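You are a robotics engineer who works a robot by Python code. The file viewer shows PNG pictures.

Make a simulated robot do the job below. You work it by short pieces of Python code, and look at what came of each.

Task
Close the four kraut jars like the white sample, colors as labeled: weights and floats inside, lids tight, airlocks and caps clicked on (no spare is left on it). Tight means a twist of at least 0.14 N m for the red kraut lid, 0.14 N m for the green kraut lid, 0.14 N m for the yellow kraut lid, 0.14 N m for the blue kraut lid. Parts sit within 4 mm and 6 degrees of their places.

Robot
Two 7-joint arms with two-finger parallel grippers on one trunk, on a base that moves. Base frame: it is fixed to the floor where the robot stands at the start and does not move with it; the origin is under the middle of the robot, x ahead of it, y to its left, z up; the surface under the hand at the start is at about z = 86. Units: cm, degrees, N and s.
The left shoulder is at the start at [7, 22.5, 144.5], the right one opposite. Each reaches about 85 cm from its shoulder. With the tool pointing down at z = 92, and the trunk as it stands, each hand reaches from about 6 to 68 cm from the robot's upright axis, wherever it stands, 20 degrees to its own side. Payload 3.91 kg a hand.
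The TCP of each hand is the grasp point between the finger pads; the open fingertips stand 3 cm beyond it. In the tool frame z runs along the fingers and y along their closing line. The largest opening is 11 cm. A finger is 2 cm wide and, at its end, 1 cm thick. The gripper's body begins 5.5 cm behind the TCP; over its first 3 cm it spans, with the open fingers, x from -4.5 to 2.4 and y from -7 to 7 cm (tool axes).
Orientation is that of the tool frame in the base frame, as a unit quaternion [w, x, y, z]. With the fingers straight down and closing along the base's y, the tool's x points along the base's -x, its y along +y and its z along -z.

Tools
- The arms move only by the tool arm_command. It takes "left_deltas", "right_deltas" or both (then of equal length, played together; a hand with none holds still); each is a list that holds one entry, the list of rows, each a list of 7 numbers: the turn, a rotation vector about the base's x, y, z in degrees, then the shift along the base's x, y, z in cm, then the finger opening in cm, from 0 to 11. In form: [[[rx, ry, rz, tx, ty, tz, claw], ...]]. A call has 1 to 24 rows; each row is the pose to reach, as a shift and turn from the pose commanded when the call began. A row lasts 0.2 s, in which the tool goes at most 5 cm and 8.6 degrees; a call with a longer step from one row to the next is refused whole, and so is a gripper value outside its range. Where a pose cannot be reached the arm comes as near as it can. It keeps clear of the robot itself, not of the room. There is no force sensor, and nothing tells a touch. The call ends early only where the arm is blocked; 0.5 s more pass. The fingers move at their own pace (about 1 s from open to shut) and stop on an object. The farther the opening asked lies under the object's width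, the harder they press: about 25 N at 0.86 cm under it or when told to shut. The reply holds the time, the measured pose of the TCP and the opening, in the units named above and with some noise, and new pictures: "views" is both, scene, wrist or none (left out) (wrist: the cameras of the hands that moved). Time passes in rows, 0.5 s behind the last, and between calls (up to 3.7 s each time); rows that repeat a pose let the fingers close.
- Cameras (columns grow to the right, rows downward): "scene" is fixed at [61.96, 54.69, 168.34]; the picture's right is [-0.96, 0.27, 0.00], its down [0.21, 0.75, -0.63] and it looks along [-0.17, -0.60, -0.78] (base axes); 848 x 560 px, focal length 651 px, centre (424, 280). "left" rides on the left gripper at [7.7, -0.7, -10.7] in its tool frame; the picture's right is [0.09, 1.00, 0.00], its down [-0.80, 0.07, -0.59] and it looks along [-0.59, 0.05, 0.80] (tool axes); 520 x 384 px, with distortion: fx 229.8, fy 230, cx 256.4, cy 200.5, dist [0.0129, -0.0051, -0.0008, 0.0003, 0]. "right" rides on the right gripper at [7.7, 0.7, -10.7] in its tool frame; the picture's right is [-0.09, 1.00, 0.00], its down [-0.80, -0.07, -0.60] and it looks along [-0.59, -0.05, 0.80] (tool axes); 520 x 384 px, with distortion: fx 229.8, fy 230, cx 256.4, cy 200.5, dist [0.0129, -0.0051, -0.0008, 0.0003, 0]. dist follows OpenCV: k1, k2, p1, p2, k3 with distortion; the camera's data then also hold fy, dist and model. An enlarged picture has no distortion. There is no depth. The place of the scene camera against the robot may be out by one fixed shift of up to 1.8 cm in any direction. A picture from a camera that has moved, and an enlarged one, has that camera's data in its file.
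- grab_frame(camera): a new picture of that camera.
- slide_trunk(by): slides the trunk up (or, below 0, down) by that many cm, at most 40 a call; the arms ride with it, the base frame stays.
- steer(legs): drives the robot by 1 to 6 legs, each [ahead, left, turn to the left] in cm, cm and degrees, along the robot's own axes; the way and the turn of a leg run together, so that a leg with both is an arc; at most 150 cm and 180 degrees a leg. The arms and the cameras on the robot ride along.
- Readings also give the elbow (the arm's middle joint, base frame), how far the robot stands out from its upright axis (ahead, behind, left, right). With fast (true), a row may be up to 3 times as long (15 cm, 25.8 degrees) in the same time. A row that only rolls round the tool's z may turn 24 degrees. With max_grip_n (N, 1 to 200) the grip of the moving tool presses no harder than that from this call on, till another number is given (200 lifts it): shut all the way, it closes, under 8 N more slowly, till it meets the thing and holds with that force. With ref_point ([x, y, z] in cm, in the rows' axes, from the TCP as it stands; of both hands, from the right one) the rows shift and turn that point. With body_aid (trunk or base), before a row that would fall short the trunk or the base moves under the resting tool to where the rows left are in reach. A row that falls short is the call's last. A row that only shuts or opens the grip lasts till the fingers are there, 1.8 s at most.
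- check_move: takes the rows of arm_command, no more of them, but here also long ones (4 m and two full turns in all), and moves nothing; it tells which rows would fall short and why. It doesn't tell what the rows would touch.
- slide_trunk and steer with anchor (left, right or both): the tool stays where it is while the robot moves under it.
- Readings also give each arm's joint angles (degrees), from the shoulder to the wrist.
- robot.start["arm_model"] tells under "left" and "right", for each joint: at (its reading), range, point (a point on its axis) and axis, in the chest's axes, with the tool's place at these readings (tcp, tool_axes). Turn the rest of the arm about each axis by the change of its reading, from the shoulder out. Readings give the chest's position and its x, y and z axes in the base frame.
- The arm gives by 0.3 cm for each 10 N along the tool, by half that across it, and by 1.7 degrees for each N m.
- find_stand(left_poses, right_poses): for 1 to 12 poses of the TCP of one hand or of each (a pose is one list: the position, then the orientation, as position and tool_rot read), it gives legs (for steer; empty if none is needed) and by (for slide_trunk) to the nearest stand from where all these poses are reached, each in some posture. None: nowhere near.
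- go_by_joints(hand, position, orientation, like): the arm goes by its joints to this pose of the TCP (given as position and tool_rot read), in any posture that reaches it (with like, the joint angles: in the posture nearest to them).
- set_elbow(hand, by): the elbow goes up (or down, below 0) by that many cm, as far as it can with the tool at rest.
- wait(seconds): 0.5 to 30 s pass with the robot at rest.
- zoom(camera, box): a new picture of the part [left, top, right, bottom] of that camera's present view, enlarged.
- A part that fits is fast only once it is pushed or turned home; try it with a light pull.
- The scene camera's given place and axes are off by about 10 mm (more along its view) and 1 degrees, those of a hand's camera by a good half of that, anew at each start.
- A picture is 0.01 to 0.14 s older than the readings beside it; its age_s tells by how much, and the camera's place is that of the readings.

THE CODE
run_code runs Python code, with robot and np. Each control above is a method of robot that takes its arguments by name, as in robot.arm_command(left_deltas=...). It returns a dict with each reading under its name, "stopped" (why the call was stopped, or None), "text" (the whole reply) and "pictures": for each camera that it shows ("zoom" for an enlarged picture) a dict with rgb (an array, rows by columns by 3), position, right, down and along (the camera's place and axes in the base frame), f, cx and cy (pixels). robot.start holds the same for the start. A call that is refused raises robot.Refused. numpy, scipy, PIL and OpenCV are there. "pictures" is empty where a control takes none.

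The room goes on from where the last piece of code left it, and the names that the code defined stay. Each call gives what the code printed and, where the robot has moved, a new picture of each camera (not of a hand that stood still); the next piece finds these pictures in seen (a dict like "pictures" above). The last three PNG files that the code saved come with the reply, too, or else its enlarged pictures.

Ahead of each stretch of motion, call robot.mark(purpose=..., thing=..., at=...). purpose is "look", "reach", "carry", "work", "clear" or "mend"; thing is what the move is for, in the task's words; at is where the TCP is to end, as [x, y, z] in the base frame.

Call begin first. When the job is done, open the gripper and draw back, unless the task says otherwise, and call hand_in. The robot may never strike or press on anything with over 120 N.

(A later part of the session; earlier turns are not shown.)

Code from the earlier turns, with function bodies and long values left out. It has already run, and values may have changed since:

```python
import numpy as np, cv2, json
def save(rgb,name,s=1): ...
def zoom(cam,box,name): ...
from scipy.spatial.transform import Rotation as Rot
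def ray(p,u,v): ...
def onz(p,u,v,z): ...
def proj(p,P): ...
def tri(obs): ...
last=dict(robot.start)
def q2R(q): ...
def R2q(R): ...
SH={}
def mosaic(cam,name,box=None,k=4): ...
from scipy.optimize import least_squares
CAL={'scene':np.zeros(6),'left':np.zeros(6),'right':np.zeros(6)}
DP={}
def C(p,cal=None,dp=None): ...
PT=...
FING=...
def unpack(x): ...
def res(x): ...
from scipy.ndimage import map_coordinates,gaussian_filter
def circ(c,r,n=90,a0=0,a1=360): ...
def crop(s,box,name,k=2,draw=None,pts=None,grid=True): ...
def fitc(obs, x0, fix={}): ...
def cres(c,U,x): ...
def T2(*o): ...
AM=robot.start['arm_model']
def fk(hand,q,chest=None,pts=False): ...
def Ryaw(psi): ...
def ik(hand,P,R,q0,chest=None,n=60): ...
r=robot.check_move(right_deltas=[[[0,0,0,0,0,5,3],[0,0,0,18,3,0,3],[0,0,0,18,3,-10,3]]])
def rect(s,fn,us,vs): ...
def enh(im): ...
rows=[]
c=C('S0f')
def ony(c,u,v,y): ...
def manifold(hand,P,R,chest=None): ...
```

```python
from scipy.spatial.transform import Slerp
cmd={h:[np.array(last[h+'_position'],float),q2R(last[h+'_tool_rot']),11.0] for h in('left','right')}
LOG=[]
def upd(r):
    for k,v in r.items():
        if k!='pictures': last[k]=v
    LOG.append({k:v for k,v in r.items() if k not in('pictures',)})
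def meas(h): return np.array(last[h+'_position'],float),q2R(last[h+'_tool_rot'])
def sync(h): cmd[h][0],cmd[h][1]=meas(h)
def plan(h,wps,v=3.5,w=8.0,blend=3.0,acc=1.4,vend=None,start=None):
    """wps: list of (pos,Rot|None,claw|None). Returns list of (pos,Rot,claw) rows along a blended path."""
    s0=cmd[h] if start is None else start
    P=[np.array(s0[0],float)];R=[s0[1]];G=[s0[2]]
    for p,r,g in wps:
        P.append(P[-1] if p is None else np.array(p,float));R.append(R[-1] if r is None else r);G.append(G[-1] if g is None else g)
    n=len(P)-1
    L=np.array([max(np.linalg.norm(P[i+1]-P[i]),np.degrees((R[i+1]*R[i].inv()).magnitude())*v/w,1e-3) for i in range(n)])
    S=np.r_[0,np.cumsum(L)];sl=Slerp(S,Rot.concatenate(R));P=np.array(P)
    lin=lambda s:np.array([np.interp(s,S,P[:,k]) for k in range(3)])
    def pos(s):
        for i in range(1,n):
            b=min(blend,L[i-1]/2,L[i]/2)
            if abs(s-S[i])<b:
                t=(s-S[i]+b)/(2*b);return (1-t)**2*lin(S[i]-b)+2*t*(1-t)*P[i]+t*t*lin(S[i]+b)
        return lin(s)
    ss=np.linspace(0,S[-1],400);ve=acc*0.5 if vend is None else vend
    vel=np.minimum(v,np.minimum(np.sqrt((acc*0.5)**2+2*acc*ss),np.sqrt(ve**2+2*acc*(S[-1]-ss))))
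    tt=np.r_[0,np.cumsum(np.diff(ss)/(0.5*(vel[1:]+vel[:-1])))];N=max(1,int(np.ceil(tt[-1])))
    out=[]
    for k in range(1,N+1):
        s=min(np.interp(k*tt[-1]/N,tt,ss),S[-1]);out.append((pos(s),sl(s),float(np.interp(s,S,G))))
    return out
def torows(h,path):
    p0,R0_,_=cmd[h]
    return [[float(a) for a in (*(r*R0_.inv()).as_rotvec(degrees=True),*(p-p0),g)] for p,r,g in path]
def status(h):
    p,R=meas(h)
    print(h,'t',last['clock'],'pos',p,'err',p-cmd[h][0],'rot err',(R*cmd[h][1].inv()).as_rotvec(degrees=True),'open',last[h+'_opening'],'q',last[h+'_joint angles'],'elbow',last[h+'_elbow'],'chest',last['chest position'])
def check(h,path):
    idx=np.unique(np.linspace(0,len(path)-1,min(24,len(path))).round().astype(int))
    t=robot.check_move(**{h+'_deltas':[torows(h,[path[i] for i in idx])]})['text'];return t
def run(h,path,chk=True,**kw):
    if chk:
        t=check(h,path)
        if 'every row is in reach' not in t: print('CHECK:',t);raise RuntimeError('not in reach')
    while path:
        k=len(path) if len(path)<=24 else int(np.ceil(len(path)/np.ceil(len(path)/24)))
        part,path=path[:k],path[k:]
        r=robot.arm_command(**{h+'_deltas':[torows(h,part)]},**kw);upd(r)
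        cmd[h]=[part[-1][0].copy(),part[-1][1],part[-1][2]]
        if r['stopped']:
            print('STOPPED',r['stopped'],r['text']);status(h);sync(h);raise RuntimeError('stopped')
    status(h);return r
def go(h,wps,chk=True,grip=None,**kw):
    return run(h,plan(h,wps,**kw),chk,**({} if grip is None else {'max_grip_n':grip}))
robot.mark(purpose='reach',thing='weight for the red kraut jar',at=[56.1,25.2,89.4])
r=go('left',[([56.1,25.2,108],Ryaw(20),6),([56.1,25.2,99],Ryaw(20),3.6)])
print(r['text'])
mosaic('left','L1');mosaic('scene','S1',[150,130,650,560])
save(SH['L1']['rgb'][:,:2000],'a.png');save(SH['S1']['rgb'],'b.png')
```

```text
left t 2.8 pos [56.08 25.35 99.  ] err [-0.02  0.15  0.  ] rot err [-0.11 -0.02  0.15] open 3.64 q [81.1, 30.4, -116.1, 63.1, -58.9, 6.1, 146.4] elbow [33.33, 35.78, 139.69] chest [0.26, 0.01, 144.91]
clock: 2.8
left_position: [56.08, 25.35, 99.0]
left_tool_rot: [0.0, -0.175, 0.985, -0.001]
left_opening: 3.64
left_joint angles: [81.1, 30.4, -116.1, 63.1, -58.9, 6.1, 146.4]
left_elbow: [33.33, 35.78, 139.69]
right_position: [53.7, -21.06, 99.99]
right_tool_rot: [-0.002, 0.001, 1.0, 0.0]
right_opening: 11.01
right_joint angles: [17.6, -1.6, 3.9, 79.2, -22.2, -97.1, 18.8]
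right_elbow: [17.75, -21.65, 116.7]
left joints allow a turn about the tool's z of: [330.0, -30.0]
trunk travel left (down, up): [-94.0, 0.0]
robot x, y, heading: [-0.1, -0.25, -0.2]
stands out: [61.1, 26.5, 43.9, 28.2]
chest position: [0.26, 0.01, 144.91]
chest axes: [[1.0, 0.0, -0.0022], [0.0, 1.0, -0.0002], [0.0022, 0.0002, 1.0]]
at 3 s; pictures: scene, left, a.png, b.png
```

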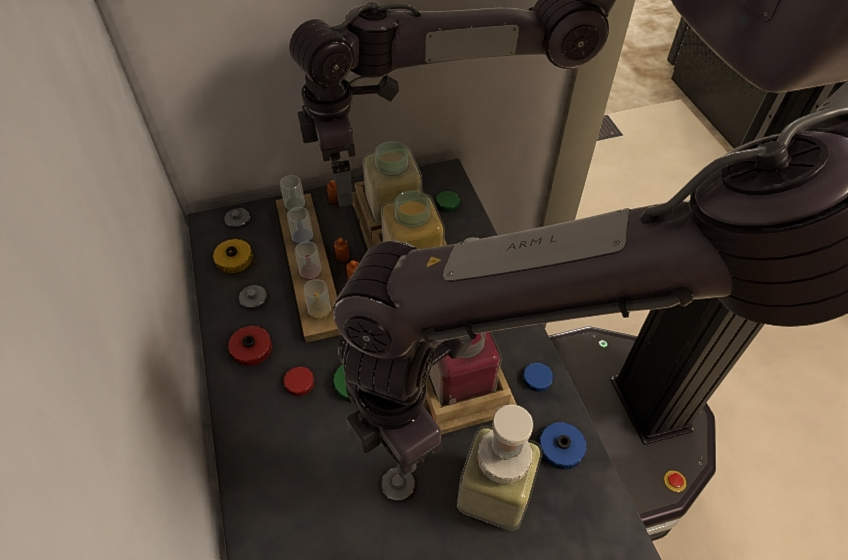

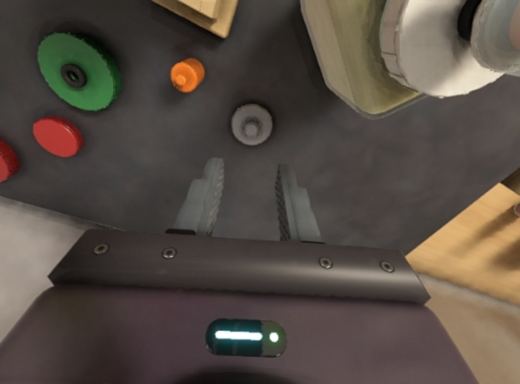

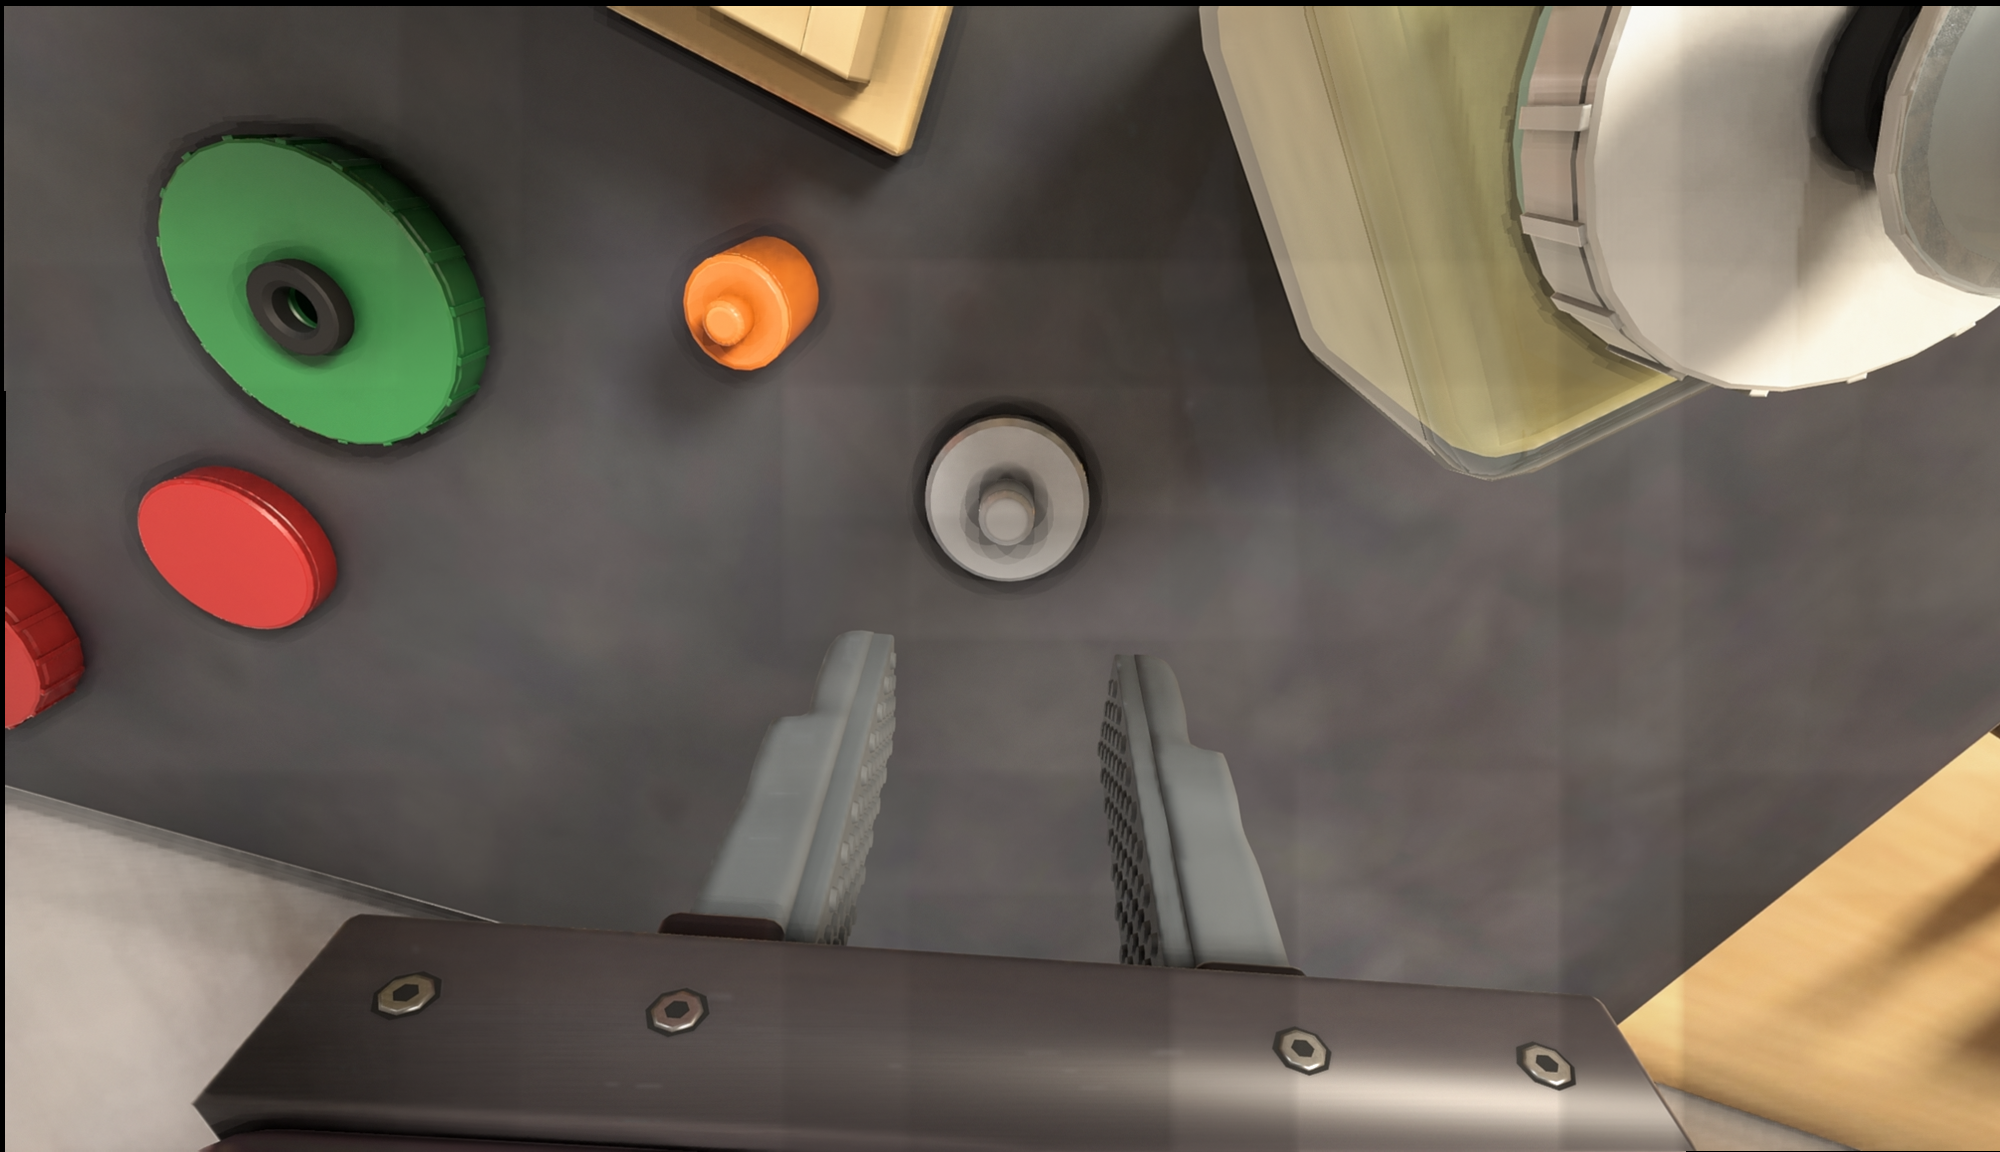

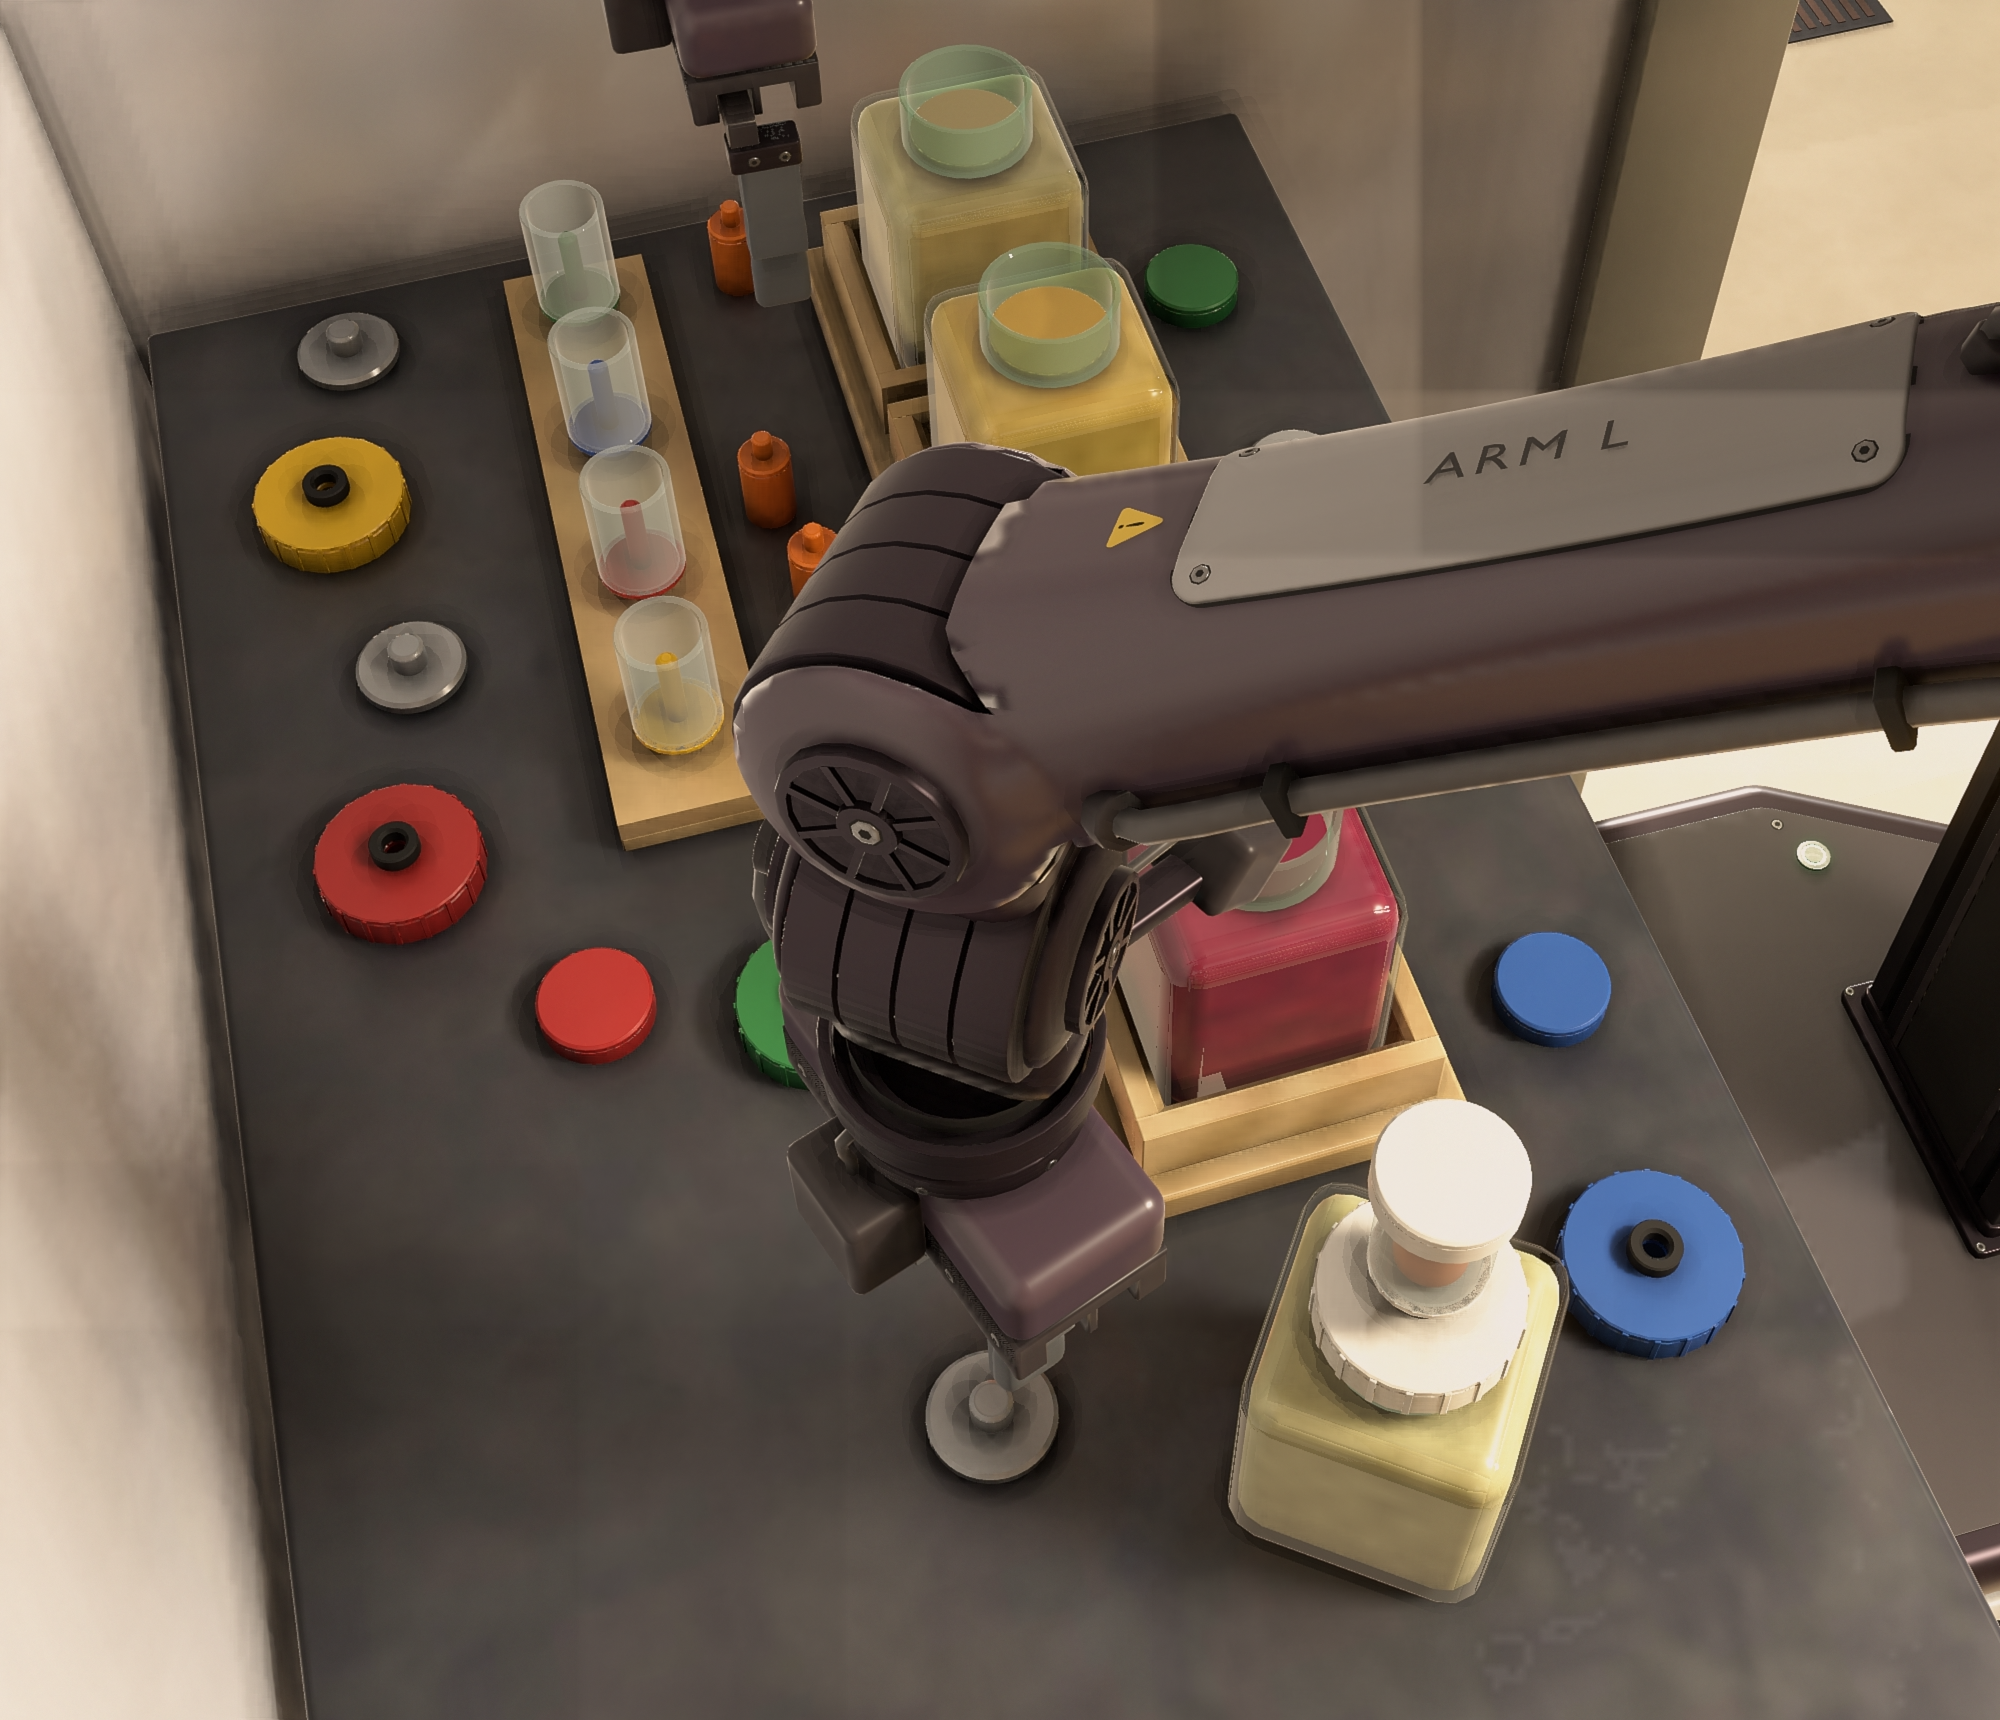

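```python
def feat(rgb,mode):
    a=rgb.astype(np.float32)
    if mode=='lum': return np.log(a.mean(2)+20)[...,None]*100
    if mode=='sat': return ((a.max(2)-a.min(2))/(a.max(2)+10))[...,None]*100
    if mode=='max': return np.log(a.max(2)+20)[...,None]*100
    return a
def edges(s,cen,r,w=6,part='all',mode='lum',pol=0,n=48,thr=2.0,arc=None,marg=12):
    """edge px near the projected circle. pol=+1: feature rises outward"""
    c=C(s);P=circ(cen,r,n);ang=np.linspace(0,360,n,endpoint=False)
    v=c['position'][:2]-np.array(cen[:2]);dd=np.linalg.norm(v);ca=np.degrees(np.arctan2(v[1],v[0]))
    da=np.abs((ang-ca+180)%360-180);lim=np.degrees(np.arccos(min(1,r/dd)))
    keep={'all':da>=0,'far':da>lim+marg if dd>r else da>=0,'near':da<lim-marg}[part]
    if arc is not None: keep&=((ang-arc[0])%360)<=((arc[1]-arc[0])%360)
    q=proj(c,P);t=proj(c,circ(cen,r,n,1,361))-proj(c,circ(cen,r,n,-1,359));t/=np.linalg.norm(t,axis=1)[:,None]
    nn=np.c_[t[:,1],-t[:,0]];nn*=np.sign(np.sum(nn*(q-q.mean(0)),1))[:,None]
    H,W=c['rgb'].shape[:2];out=[]
    x0,y0=np.maximum(q.min(0)-w-12,0).astype(int);x1,y1=np.minimum(q.max(0)+w+12,[W,H]).astype(int)
    if x1-x0<5 or y1-y0<5: return np.zeros((0,2))
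    F=gaussian_filter(feat(c['rgb'][y0:y1,x0:x1],mode),(0.8,0.8,0));ds=np.arange(-w-1,w+1.01,0.25)
    for i in np.where(keep)[0]:
        if not(w+10<q[i,0]<W-w-10 and w+10<q[i,1]<H-w-3): continue
        pr=0
        for o in(-2,-1,0,1,2):
            U=q[i]+np.outer(ds,nn[i])+o*t[i]-[x0,y0]
            pr=pr+np.stack([map_coordinates(F[...,k],[U[:,1],U[:,0]],order=1,mode='nearest') for k in range(F.shape[2])],1)/5
        g=(pr[8:]-pr[:-8])/2;g=np.linalg.norm(g,axis=1) if pol==0 else pol*g[:,0]
        j=int(np.argmax(g))
        if g[j]>thr and 0<j<len(g)-1: out.append(q[i]+ds[4+j]*nn[i])
    return np.array(out).reshape(-1,2)
ZT=85.5
TY={'grom':dict(r=0.87,z0=87.3,z1=87.87,mode='max',pol=1),'cap':dict(r=2.05,z0=85.5,z1=86.6,mode='sat',pol=-1),
    'wt':dict(r=2.0,z0=None,z1=86.0,mode='lum',pol=-1),'flo':dict(r=1.0,z0=85.5,z1=89.1,mode='sat',pol=-1)}
OB={'gl':['grom',58.32,9.5],'yl':['grom',72.79,-18.3],'rl':['grom',*onz(C('S0'),394,843,87.87)[:2]],'bl':['grom',*onz(C('S0'),1655,1246,87.87)[:2]],
'rc':['cap',*onz(C('S0'),595,998,86.6)[:2]],'bc':['cap',*onz(C('S0'),1553,983,86.6)[:2]],'yc':['cap',*onz(C('S0'),1411,697,86.6)[:2]],'gc':['cap',*onz(C('S1'),1192,279,86.6)[:2]],
'wA':['wt',56.13,25.17],'wB':['wt',70.67,-9.66],'wC':['wt',71.39,-27.32],
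'fA':['flo',54.06,18.22],'fB':['flo',54.59,-8.91],'fC':['flo',55.58,-14.09],'fD':['flo',54.4,-27.54]}
print(OB)
VIS={'S0':'gl yl rl bl rc bc yc wA wB wC fA fB fC','S1':'gc','L0':'gl yl wA wB fA fB','R0':'wB fB fC fD','L1':'gl rc wA fA'}
ED={}
def grab_edges(s,n,w=7):
    t=TY[OB[n][0]];x,y=OB[n][1:3]
    if t['z0'] is None: ED[(s,n)]=[('z1',edges(s,[x,y,t['z1']],t['r'],w,'all',t['mode'],t['pol']))]
    else: ED[(s,n)]=[('z1',edges(s,[x,y,t['z1']],t['r'],w,'far',t['mode'],t['pol'])),('z0',edges(s,[x,y,t['z0']],t['r'],w,'near',t['mode'],t['pol']))]
def sheet(keys,name,sz=220,cols=8):
    ims=[]
    for s,n in keys:
        t=TY[OB[n][0]];x,y=OB[n][1:3];D=[circ([x,y,t[k]],t['r'],40) for k in('z1','z0') if t[k] is not None]
        q=proj(C(s),np.vstack(D));m=(q.min(0)+q.max(0))/2;h=(q.max(0)-q.min(0)).max()/2+12
        im=crop(s,[m[0]-h,m[1]-h,m[0]+h,m[1]+h],None,sz/(2*h),D,np.vstack([e for _,e in ED[(s,n)]]),False)
        o=np.zeros((sz,sz,3),np.uint8);im=im[:sz,:sz];o[:im.shape[0],:im.shape[1]]=im;cv2.putText(o,s+' '+n,(3,12),0,0.45,(255,255,255),1);ims.append(o)
    while len(ims)%cols: ims.append(np.zeros((sz,sz,3),np.uint8))
    save(np.vstack([np.hstack(ims[i:i+cols]) for i in range(0,len(ims),cols)]),name)
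for s in VIS:
    for n in VIS[s].split(): grab_edges(s,n,9)
sheet(list(ED),'a.png')
```

```text
{'gl': ['grom', 58.32, 9.5], 'yl': ['grom', 72.79, -18.3], 'rl': ['grom', np.float64(72.00267152563332), np.float64(-0.32086425778691563)], 'bl': ['grom', np.float64(33.92677439990101), np.float64(26.206289050582704)], 'rc': ['cap', np.float64(66.0262365742973), np.float64(7.174710185359615)], 'bc': ['cap', np.float64(33.06474883645211), np.float64(15.538857588314933)], 'yc': ['cap', np.float64(33.69299974744358), np.float64(2.367670449846919)], 'gc': ['cap', np.float64(35.30923242042893), np.float64(-21.4637475483579)], 'wA': ['wt', 56.13, 25.17], 'wB': ['wt', 70.67, -9.66], 'wC': ['wt', 71.39, -27.32], 'fA': ['flo', 54.06, 18.22], 'fB': ['flo', 54.59, -8.91], 'fC': ['flo', 55.58, -14.09], 'fD': ['flo', 54.4, -27.54]}
at 3 s; pictures: a.png
```

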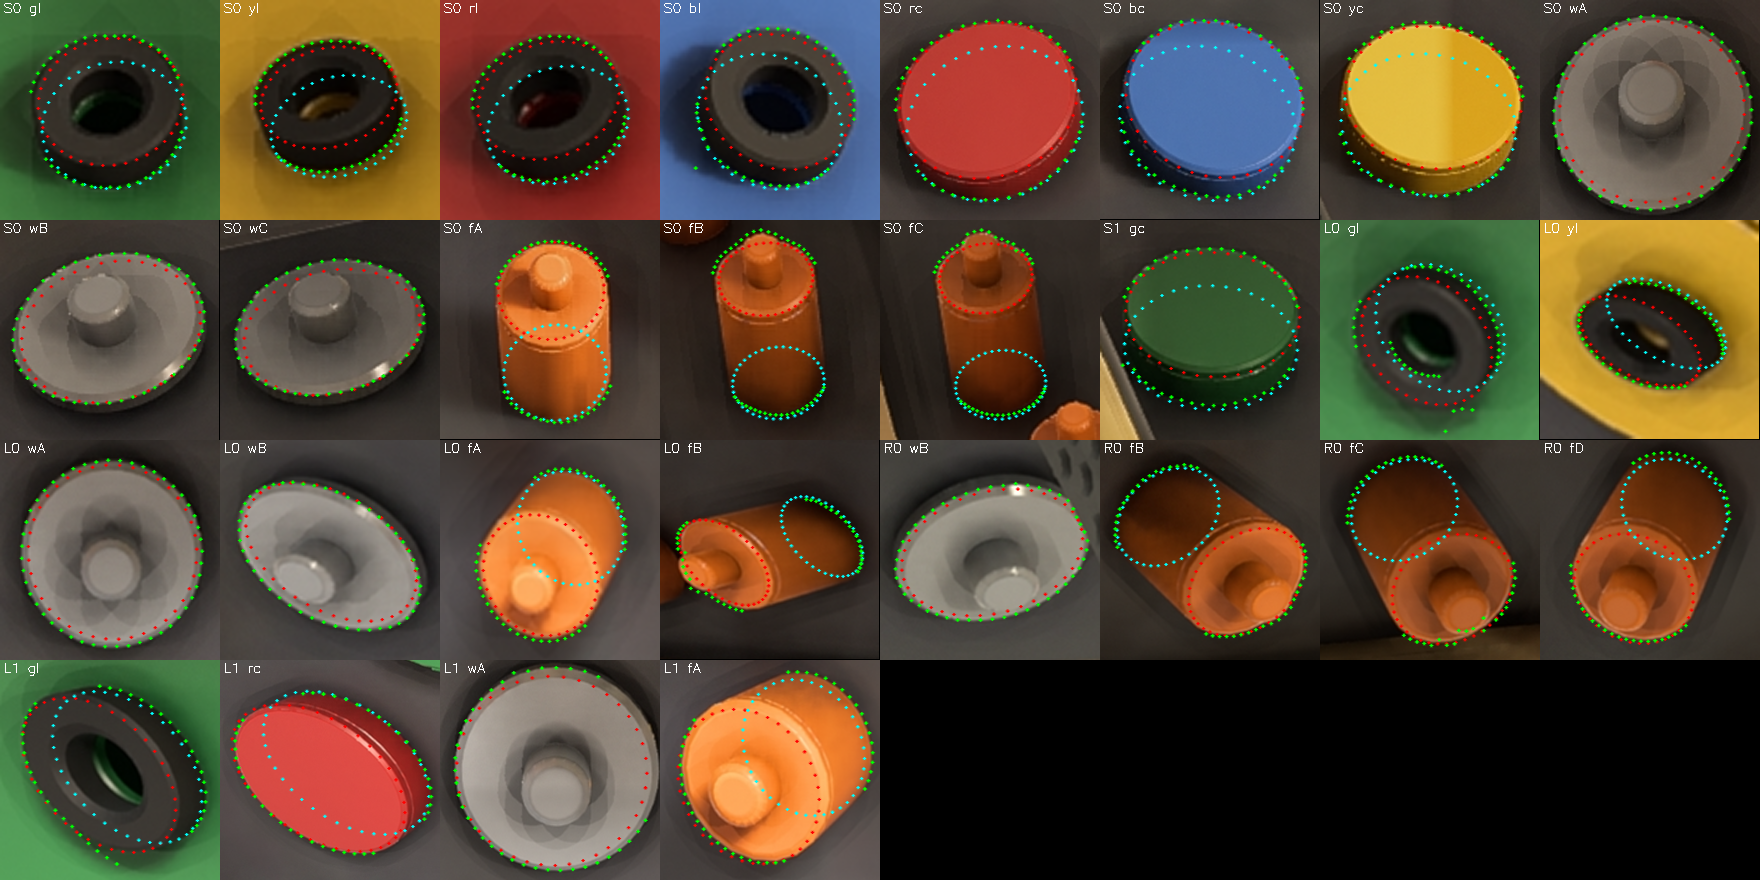

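```python
PT={k:v for k,v in PT.items() if k not in('gl','yl')}
PT={('k'+k if k[0] in 'wf' else k):v for k,v in PT.items()}
PT['kwA'].append(('L1',1006,519));PT['kfA'].append(('L1',725,325));PT['rk'].append(('L1',903,152))
FING+=[('L1',(1,-1),893,635),('L1',(1,1),1115,655)]
PP={n:tri([(C(s),u,v) for s,u,v in PT[n]])[0] for n in PT}
FG=np.array([0.95,5.5,3.0])
from scipy.sparse import lil_matrix
def BA(verbose=True):
    global FG
    shots=sorted({s for s,_ in ED}|{o[0] for v in PT.values() for o in v}|{f[0] for f in FING})
    hs=[s for s in shots if SH[s]['cam']!='scene'];obs=sorted({n for _,n in ED})
    tk=[(t,k) for t in sorted({OB[n][0] for n in obs}) for k in('r','z0','z1') if TY[t][k] is not None]
    pn=list(PT)
    x0=np.r_[CAL['scene'],CAL['left'],CAL['right'],FG,np.concatenate([DP.get(s,np.zeros(6)) for s in hs]),np.concatenate([OB[n][1:3] for n in obs]),[TY[t][k] for t,k in tk],np.concatenate([PP[n] for n in pn])]
    def un(x):
        cal={'scene':x[0:6],'left':x[6:12],'right':x[12:18]};fg=x[18:21];i=21
        dp={s:x[i+6*j:i+6*j+6] for j,s in enumerate(hs)};i+=6*len(hs)
        ob={n:x[i+2*j:i+2*j+2] for j,n in enumerate(obs)};i+=2*len(obs)
        ty={k:x[i+j] for j,k in enumerate(tk)};i+=len(tk)
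        return cal,fg,dp,ob,ty,dict(zip(pn,x[i:].reshape(-1,3)))
    def rs(x,rep=False):
        cal,fg,dp,ob,ty,pp=un(x);cs={s:C(s,cal,dp) for s in shots};r=[];info={}
        for (s,n),L in ED.items():
            t=OB[n][0];e=[cres(cs[s],U,np.r_[ob[n],ty[(t,k)],ty[(t,'r')]]) for k,U in L if len(U)]
            if e: e=np.concatenate(e);r.append(e/1.5);info[(s,n)]=round(float(np.median(np.abs(e))),1)
        for n in pn:
            for s,u,v in PT[n]: e=proj(cs[s],pp[n])[0]-[u,v];r.append(e/1.5);info[(s,n)]=round(float(np.linalg.norm(e)),1)
        for s,(a,b),u,v in FING:
            p=SH[s];Q=p['tcp']+q2R(p['q']).apply([a*fg[0],b*(fg[1]-5.5+p['open']/2),fg[2]]);e=proj(C(s,cal,{}),Q)[0]-[u,v];r.append(e/1.5);info[(s,a,b)]=round(float(np.linalg.norm(e)),1)
        r+=[cal['scene']/[1,1,1,1.5,1.5,1.5],cal['left']/[.5,.5,.5,.5,.5,.5],cal['right']/[.5,.5,.5,.5,.5,.5],(fg-[1,5.5,3])/[.1,.1,.05]]
        r+=[dp[s]/[.08,.08,.08,.03,.03,.03] for s in hs]
        for g in (['kwA','kwB','kwC'],['kfA','kfB','kfC','kfD'],['b1','b2','b3','b4']): r.append(np.array([(pp[a][2]-pp[g[0]][2])/0.02 for a in g[1:]]))
        for n in pn:
            if n[0]=='k' and n[1:] in ob: r.append((pp[n][:2]-ob[n[1:]])/0.02)
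        r.append(np.array([(ty[('cap','z0')]-ty[('flo','z0')])/0.05]))
        return info if rep else np.concatenate(r)
    so=least_squares(rs,x0,loss='soft_l1',max_nfev=25,x_scale='jac');cal,FG,dp,ob,ty,pp=un(so.x)
    CAL.update(cal);DP.update(dp);PP.update(pp)
    for n in ob: OB[n][1:3]=[float(a) for a in ob[n]]
    for (t,k),v in ty.items(): TY[t][k]=float(v)
    if verbose:
        print(cal,FG);print(dp);print({k:round(float(v),2) for k,v in ty.items()});print({n:np.round(v,2).tolist() for n,v in ob.items()});print({n:np.round(v,2).tolist() for n,v in pp.items()});print({k:v for k,v in rs(so.x,True).items() if v>1.5})
        sd=np.sqrt(np.diag(np.linalg.pinv(so.jac.T@so.jac)));print('sd',sd[:21])
BA(False)
for s,n in list(ED): grab_edges(s,n,5)
BA()
sheet(list(ED),'a.png')
```

```text
{'scene': array([ 0.98,  0.11,  0.46, -0.6 ,  0.73, -0.53]), 'left': array([ 0.07, -0.12, -0.16,  0.44,  0.45, -0.39]), 'right': array([-0.26,  0.07,  0.15,  1.08, -0.17, -0.01])} [0.97 5.59 3.  ]
{'L0': array([ 0.02, -0.01,  0.07, -0.01,  0.04, -0.01]), 'L1': array([-0.02, -0.01, -0.04,  0.01, -0.03,  0.01]), 'R0': array([-0.  ,  0.01,  0.01, -0.  , -0.  , -0.  ])}
{('cap', 'r'): 2.05, ('cap', 'z0'): 85.97, ('cap', 'z1'): 87.05, ('flo', 'r'): 1.06, ('flo', 'z0'): 85.95, ('flo', 'z1'): 89.42, ('grom', 'r'): 0.9, ('grom', 'z0'): 87.6, ('grom', 'z1'): 88.14, ('wt', 'r'): 2.12, ('wt', 'z1'): 86.42}
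{'bc': [32.97, 15.46], 'bl': [33.76, 26.03], 'fA': [53.79, 18.21], 'fB': [54.36, -8.93], 'fC': [55.34, -14.1], 'fD': [54.13, -27.45], 'gc': [35.26, -21.36], 'gl': [58.1, 9.41], 'rc': [65.74, 7.2], 'rl': [71.71, -0.38], 'wA': [55.86, 25.13], 'wB': [70.39, -9.63], 'wC': [71.12, -27.25], 'yc': [33.63, 2.41], 'yl': [72.52, -18.35]}
{'kwA': [55.86, 25.12, 87.55], 'kwB': [70.39, -9.62, 87.54], 'kwC': [71.12, -27.24, 87.54], 'kfA': [53.8, 18.21, 90.31], 'kfB': [54.36, -8.92, 90.31], 'kfC': [55.34, -14.09, 90.3], 'kfD': [54.14, -27.45, 90.31], 'b1': [63.81, 0.75, 87.68], 'b2': [57.8, 0.66, 87.68], 'b3': [64.11, -28.22, 87.68], 'b4': [58.18, -28.28, 87.68], 'rk': [49.89, 20.22, 88.59], 'tc': [79.41, -30.92, 85.68]}
{('L0', 'kwB'): 2.5, ('S0', 'kwC'): 1.7, ('L1', 'kfA'): 1.9, ('S0', 'kfB'): 1.9, ('S0', 'kfC'): 2.0, ('L0', 'kfC'): 1.6, ('S0', 'kfD'): 1.7, ('R0', 'kfD'): 3.0, ('S0', 'b2'): 2.2, ('L0', 'b2'): 2.2, ('R0', 'b2'): 1.6, ('S0', 'rk'): 6.6, ('L0', 'rk'): 1.8, ('R0', 1, -1): 2.1, ('R0', -1, 1): 2.8, ('L1', 1, -1): 9.4, ('L1', 1, 1): 8.0}
sd [0.11 0.12 0.07 0.19 0.13 0.23 0.09 0.11 0.09 0.06 0.03 0.11 0.17 0.13 0.14 0.07 0.06 0.11 0.02 0.03 0.05]
at 3 s; pictures: a.png
```

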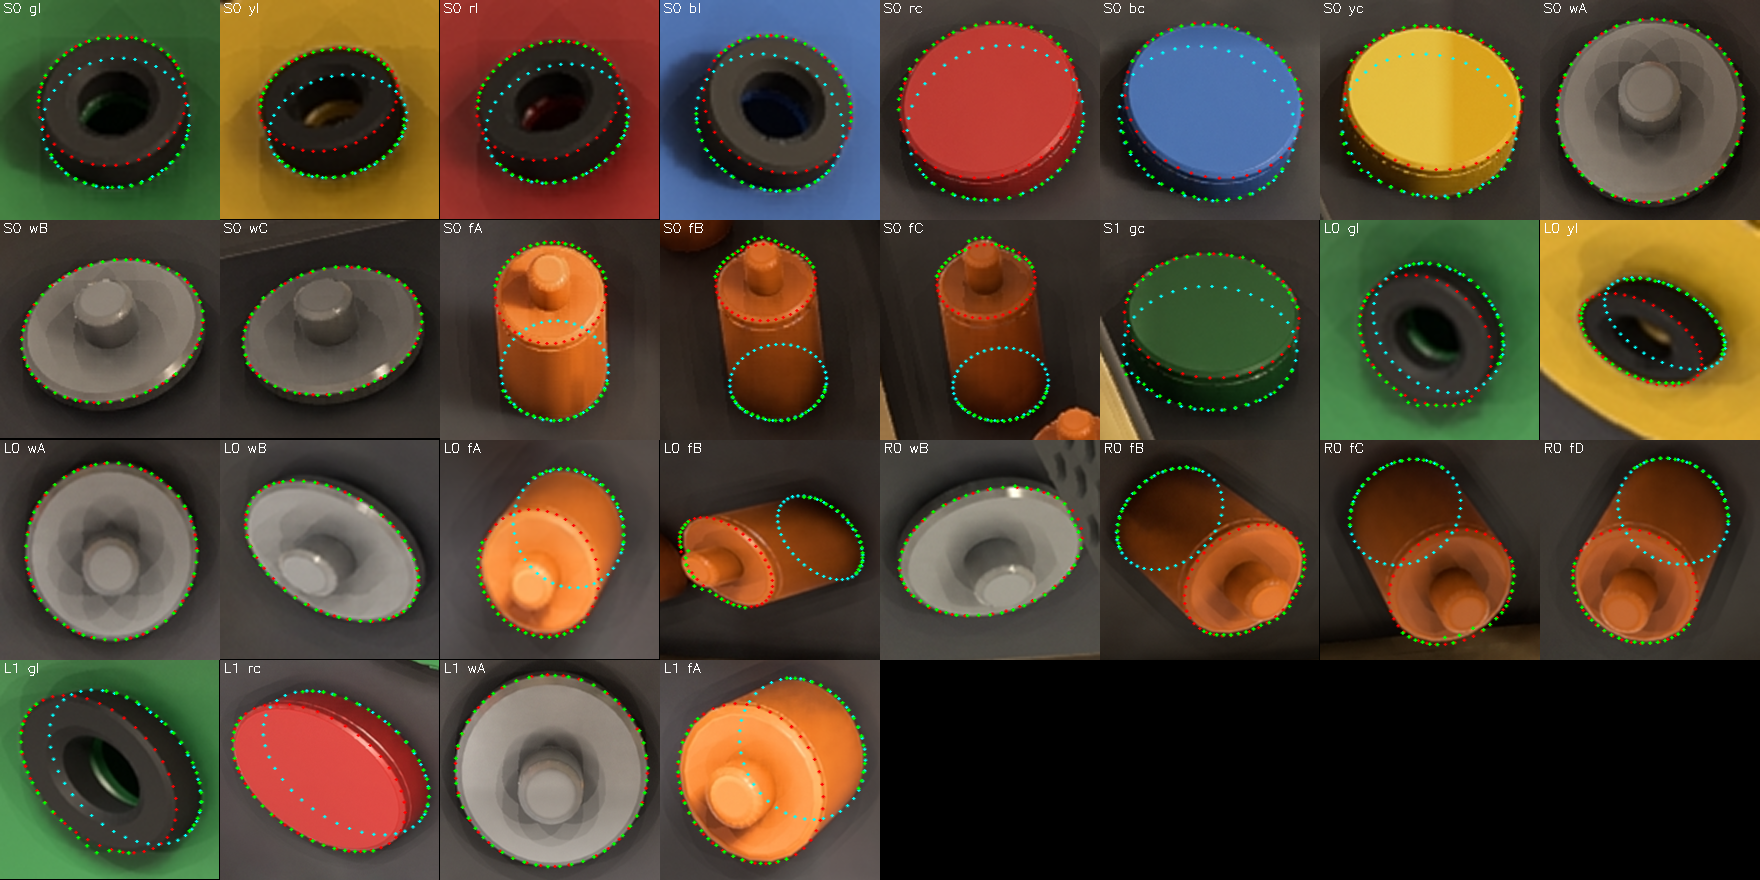

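```python
def fingerpts(s):
    p=SH[s];out=[]
    for b in(-1,1):
        y=b*p['open']/2
        L=np.vstack([np.c_[np.linspace(-1,1,11),np.full(11,y),np.full(11,3)],np.c_[np.full(16,1),np.full(16,y),np.linspace(0,3,16)],np.c_[np.full(16,-1),np.full(16,y),np.linspace(0,3,16)],np.c_[np.full(6,1),y+b*np.linspace(0,1,6),np.full(6,3)]])
        out.append(p['tcp']+q2R(p['q']).apply(L))
    return out
a=crop('L1',[800,600,950,800],None,3,fingerpts('L1'));b=crop('L1',[1060,600,1210,800],None,3,fingerpts('L1'))
c_=crop('L0',[580,590,730,790],None,3,fingerpts('L0'));d=crop('L0',[1270,640,1420,840],None,3,fingerpts('L0'))
e=crop('R0',[630,680,780,880],None,3,fingerpts('R0'));f=crop('R0',[1310,630,1460,830],None,3,fingerpts('R0'))
save(np.vstack([np.hstack([a,b,c_]),np.hstack([d,e,f])]),'a.png')
crop('S0',[640,0,900,330],'b.png',3,fingerpts('R0'))
crop('S0',[1080,880,1340,1210],'c.png',3,fingerpts('L0'))
```

```text
at 3 s; pictures: a.png, b.png, c.png
```

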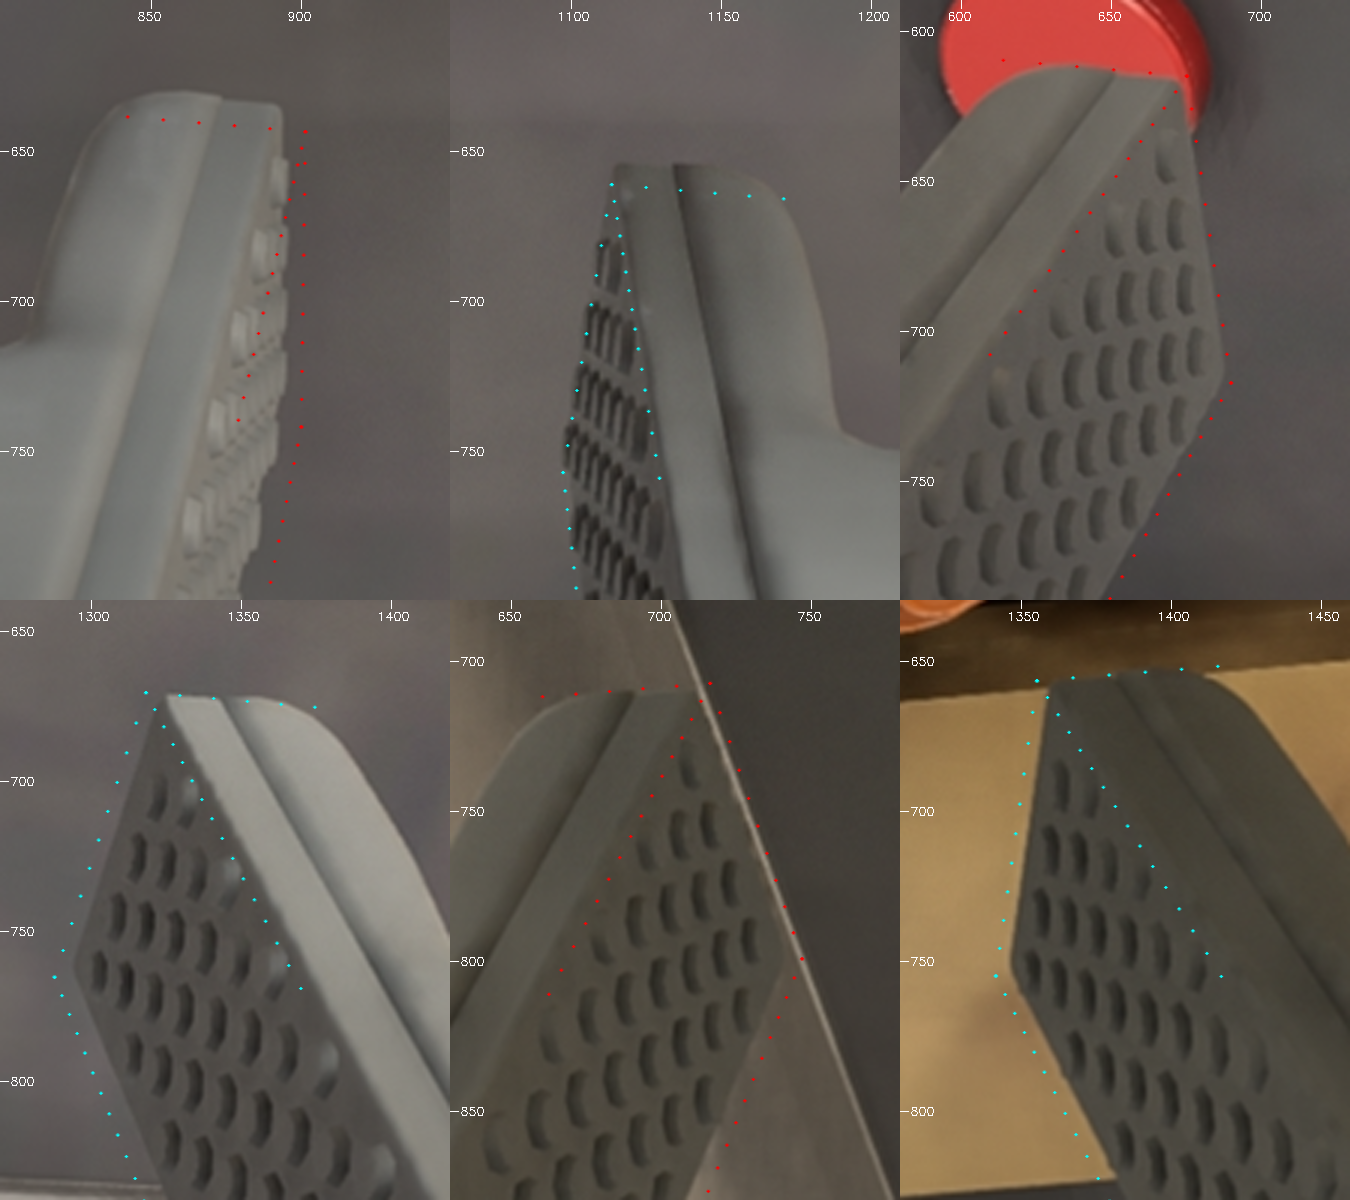

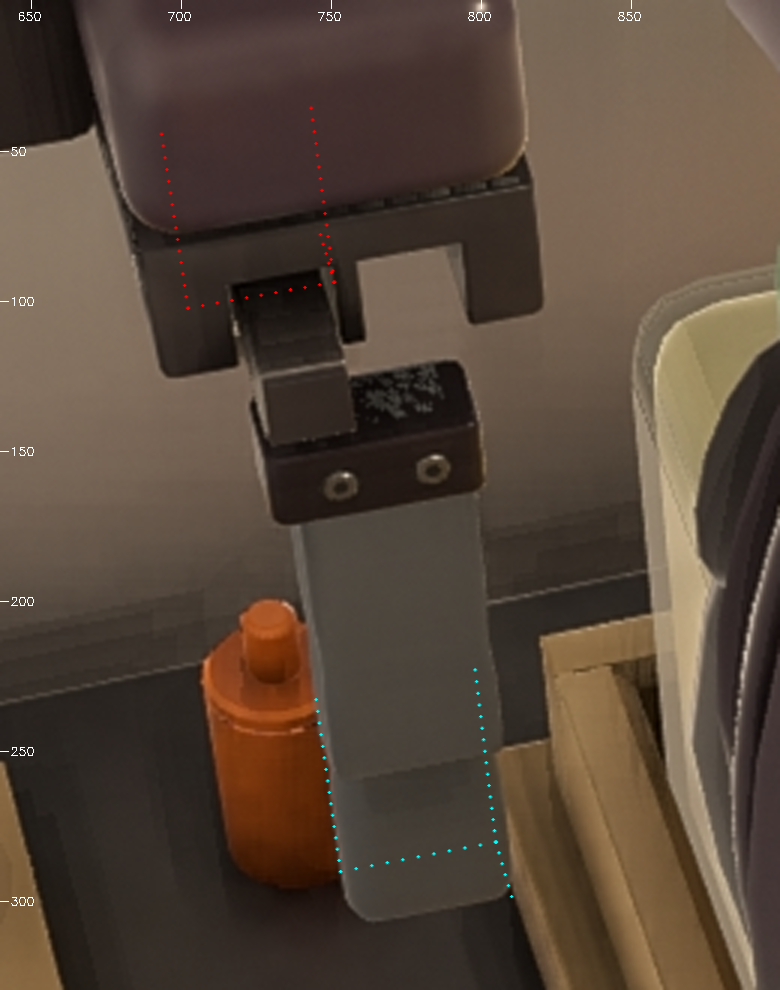

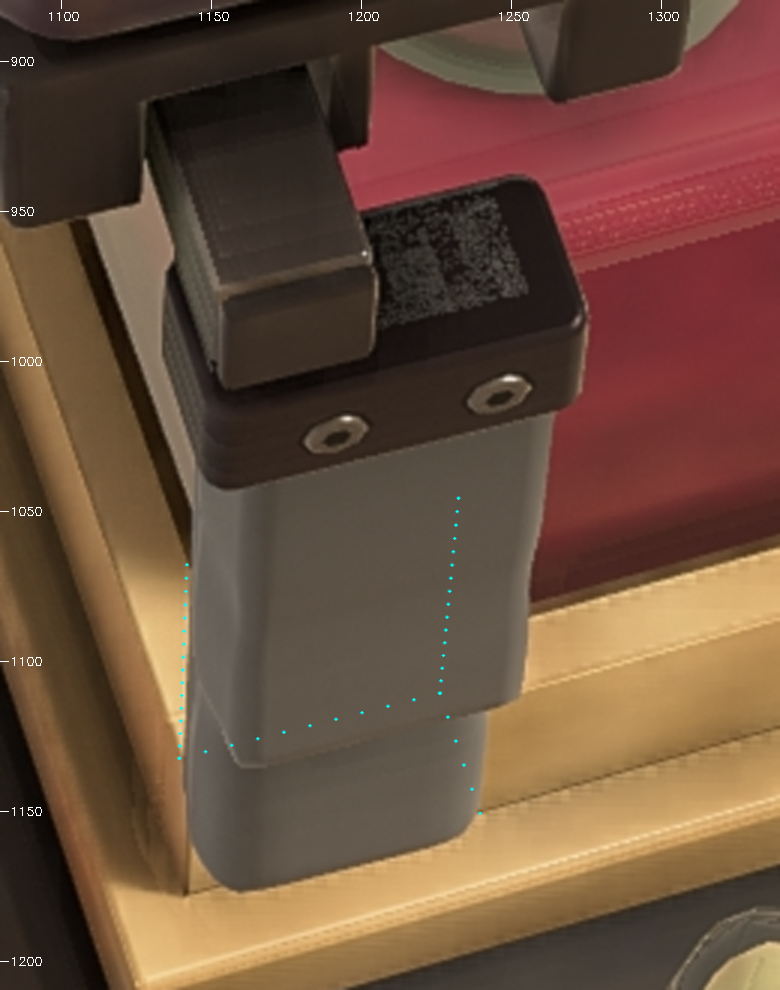

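```python
def mount(p):
    T=q2R(p['q']).as_matrix();R=np.array([p['right'],p['down'],p['along']]).T
    return T.T@(p['position']-p['tcp']),T.T@R
np.set_printoptions(precision=4)
for s in('L0','L1','R0'): print(s,*mount(SH[s]),SH[s]['tcp'],SH[s]['q'],sep='\n')
print(seen['left']['position'],seen['left']['along'],SH['L1']['position'],SH['L1']['along'])
z=robot.zoom(camera='left',box=[0,0,130,96]);print(z['text'],z['pictures']['zoom']['position'],z['pictures']['zoom']['along'])
np.set_printoptions(precision=2)
```

```text
L0
[  7.7501  -0.7455 -10.7645]
[[ 0.09   -0.7996 -0.5938]
 [ 0.9959  0.0731  0.0526]
 [ 0.0014 -0.5961  0.8029]]
[ 52.14  25.16 118.39]
[-0.001  0.001  1.     0.   ]
L1
[  7.9277  -0.8312 -10.7356]
[[ 0.0905 -0.799  -0.5945]
 [ 0.9958  0.0712  0.056 ]
 [-0.0024 -0.5971  0.8022]]
[56.08 25.35 99.  ]
[ 0.    -0.175  0.985 -0.001]
R0
[  7.6551   0.7247 -10.8995]
[[-0.0859 -0.7998 -0.5942]
 [ 0.9963 -0.0684 -0.0518]
 [ 0.0008 -0.5965  0.8026]]
[ 53.73 -21.07  99.99]
[-0.002  0.001  1.     0.   ]
[ 48.92  21.86 109.74] [ 0.5391  0.2558 -0.8025] [ 48.92  21.86 109.74] [ 0.5391  0.2558 -0.8025]
4.01 times; it has an f, cx and cy of its own [ 48.92  21.86 109.74] [ 0.5391  0.2558 -0.8025]
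at 3 s; pictures: 118_zoom.png
```

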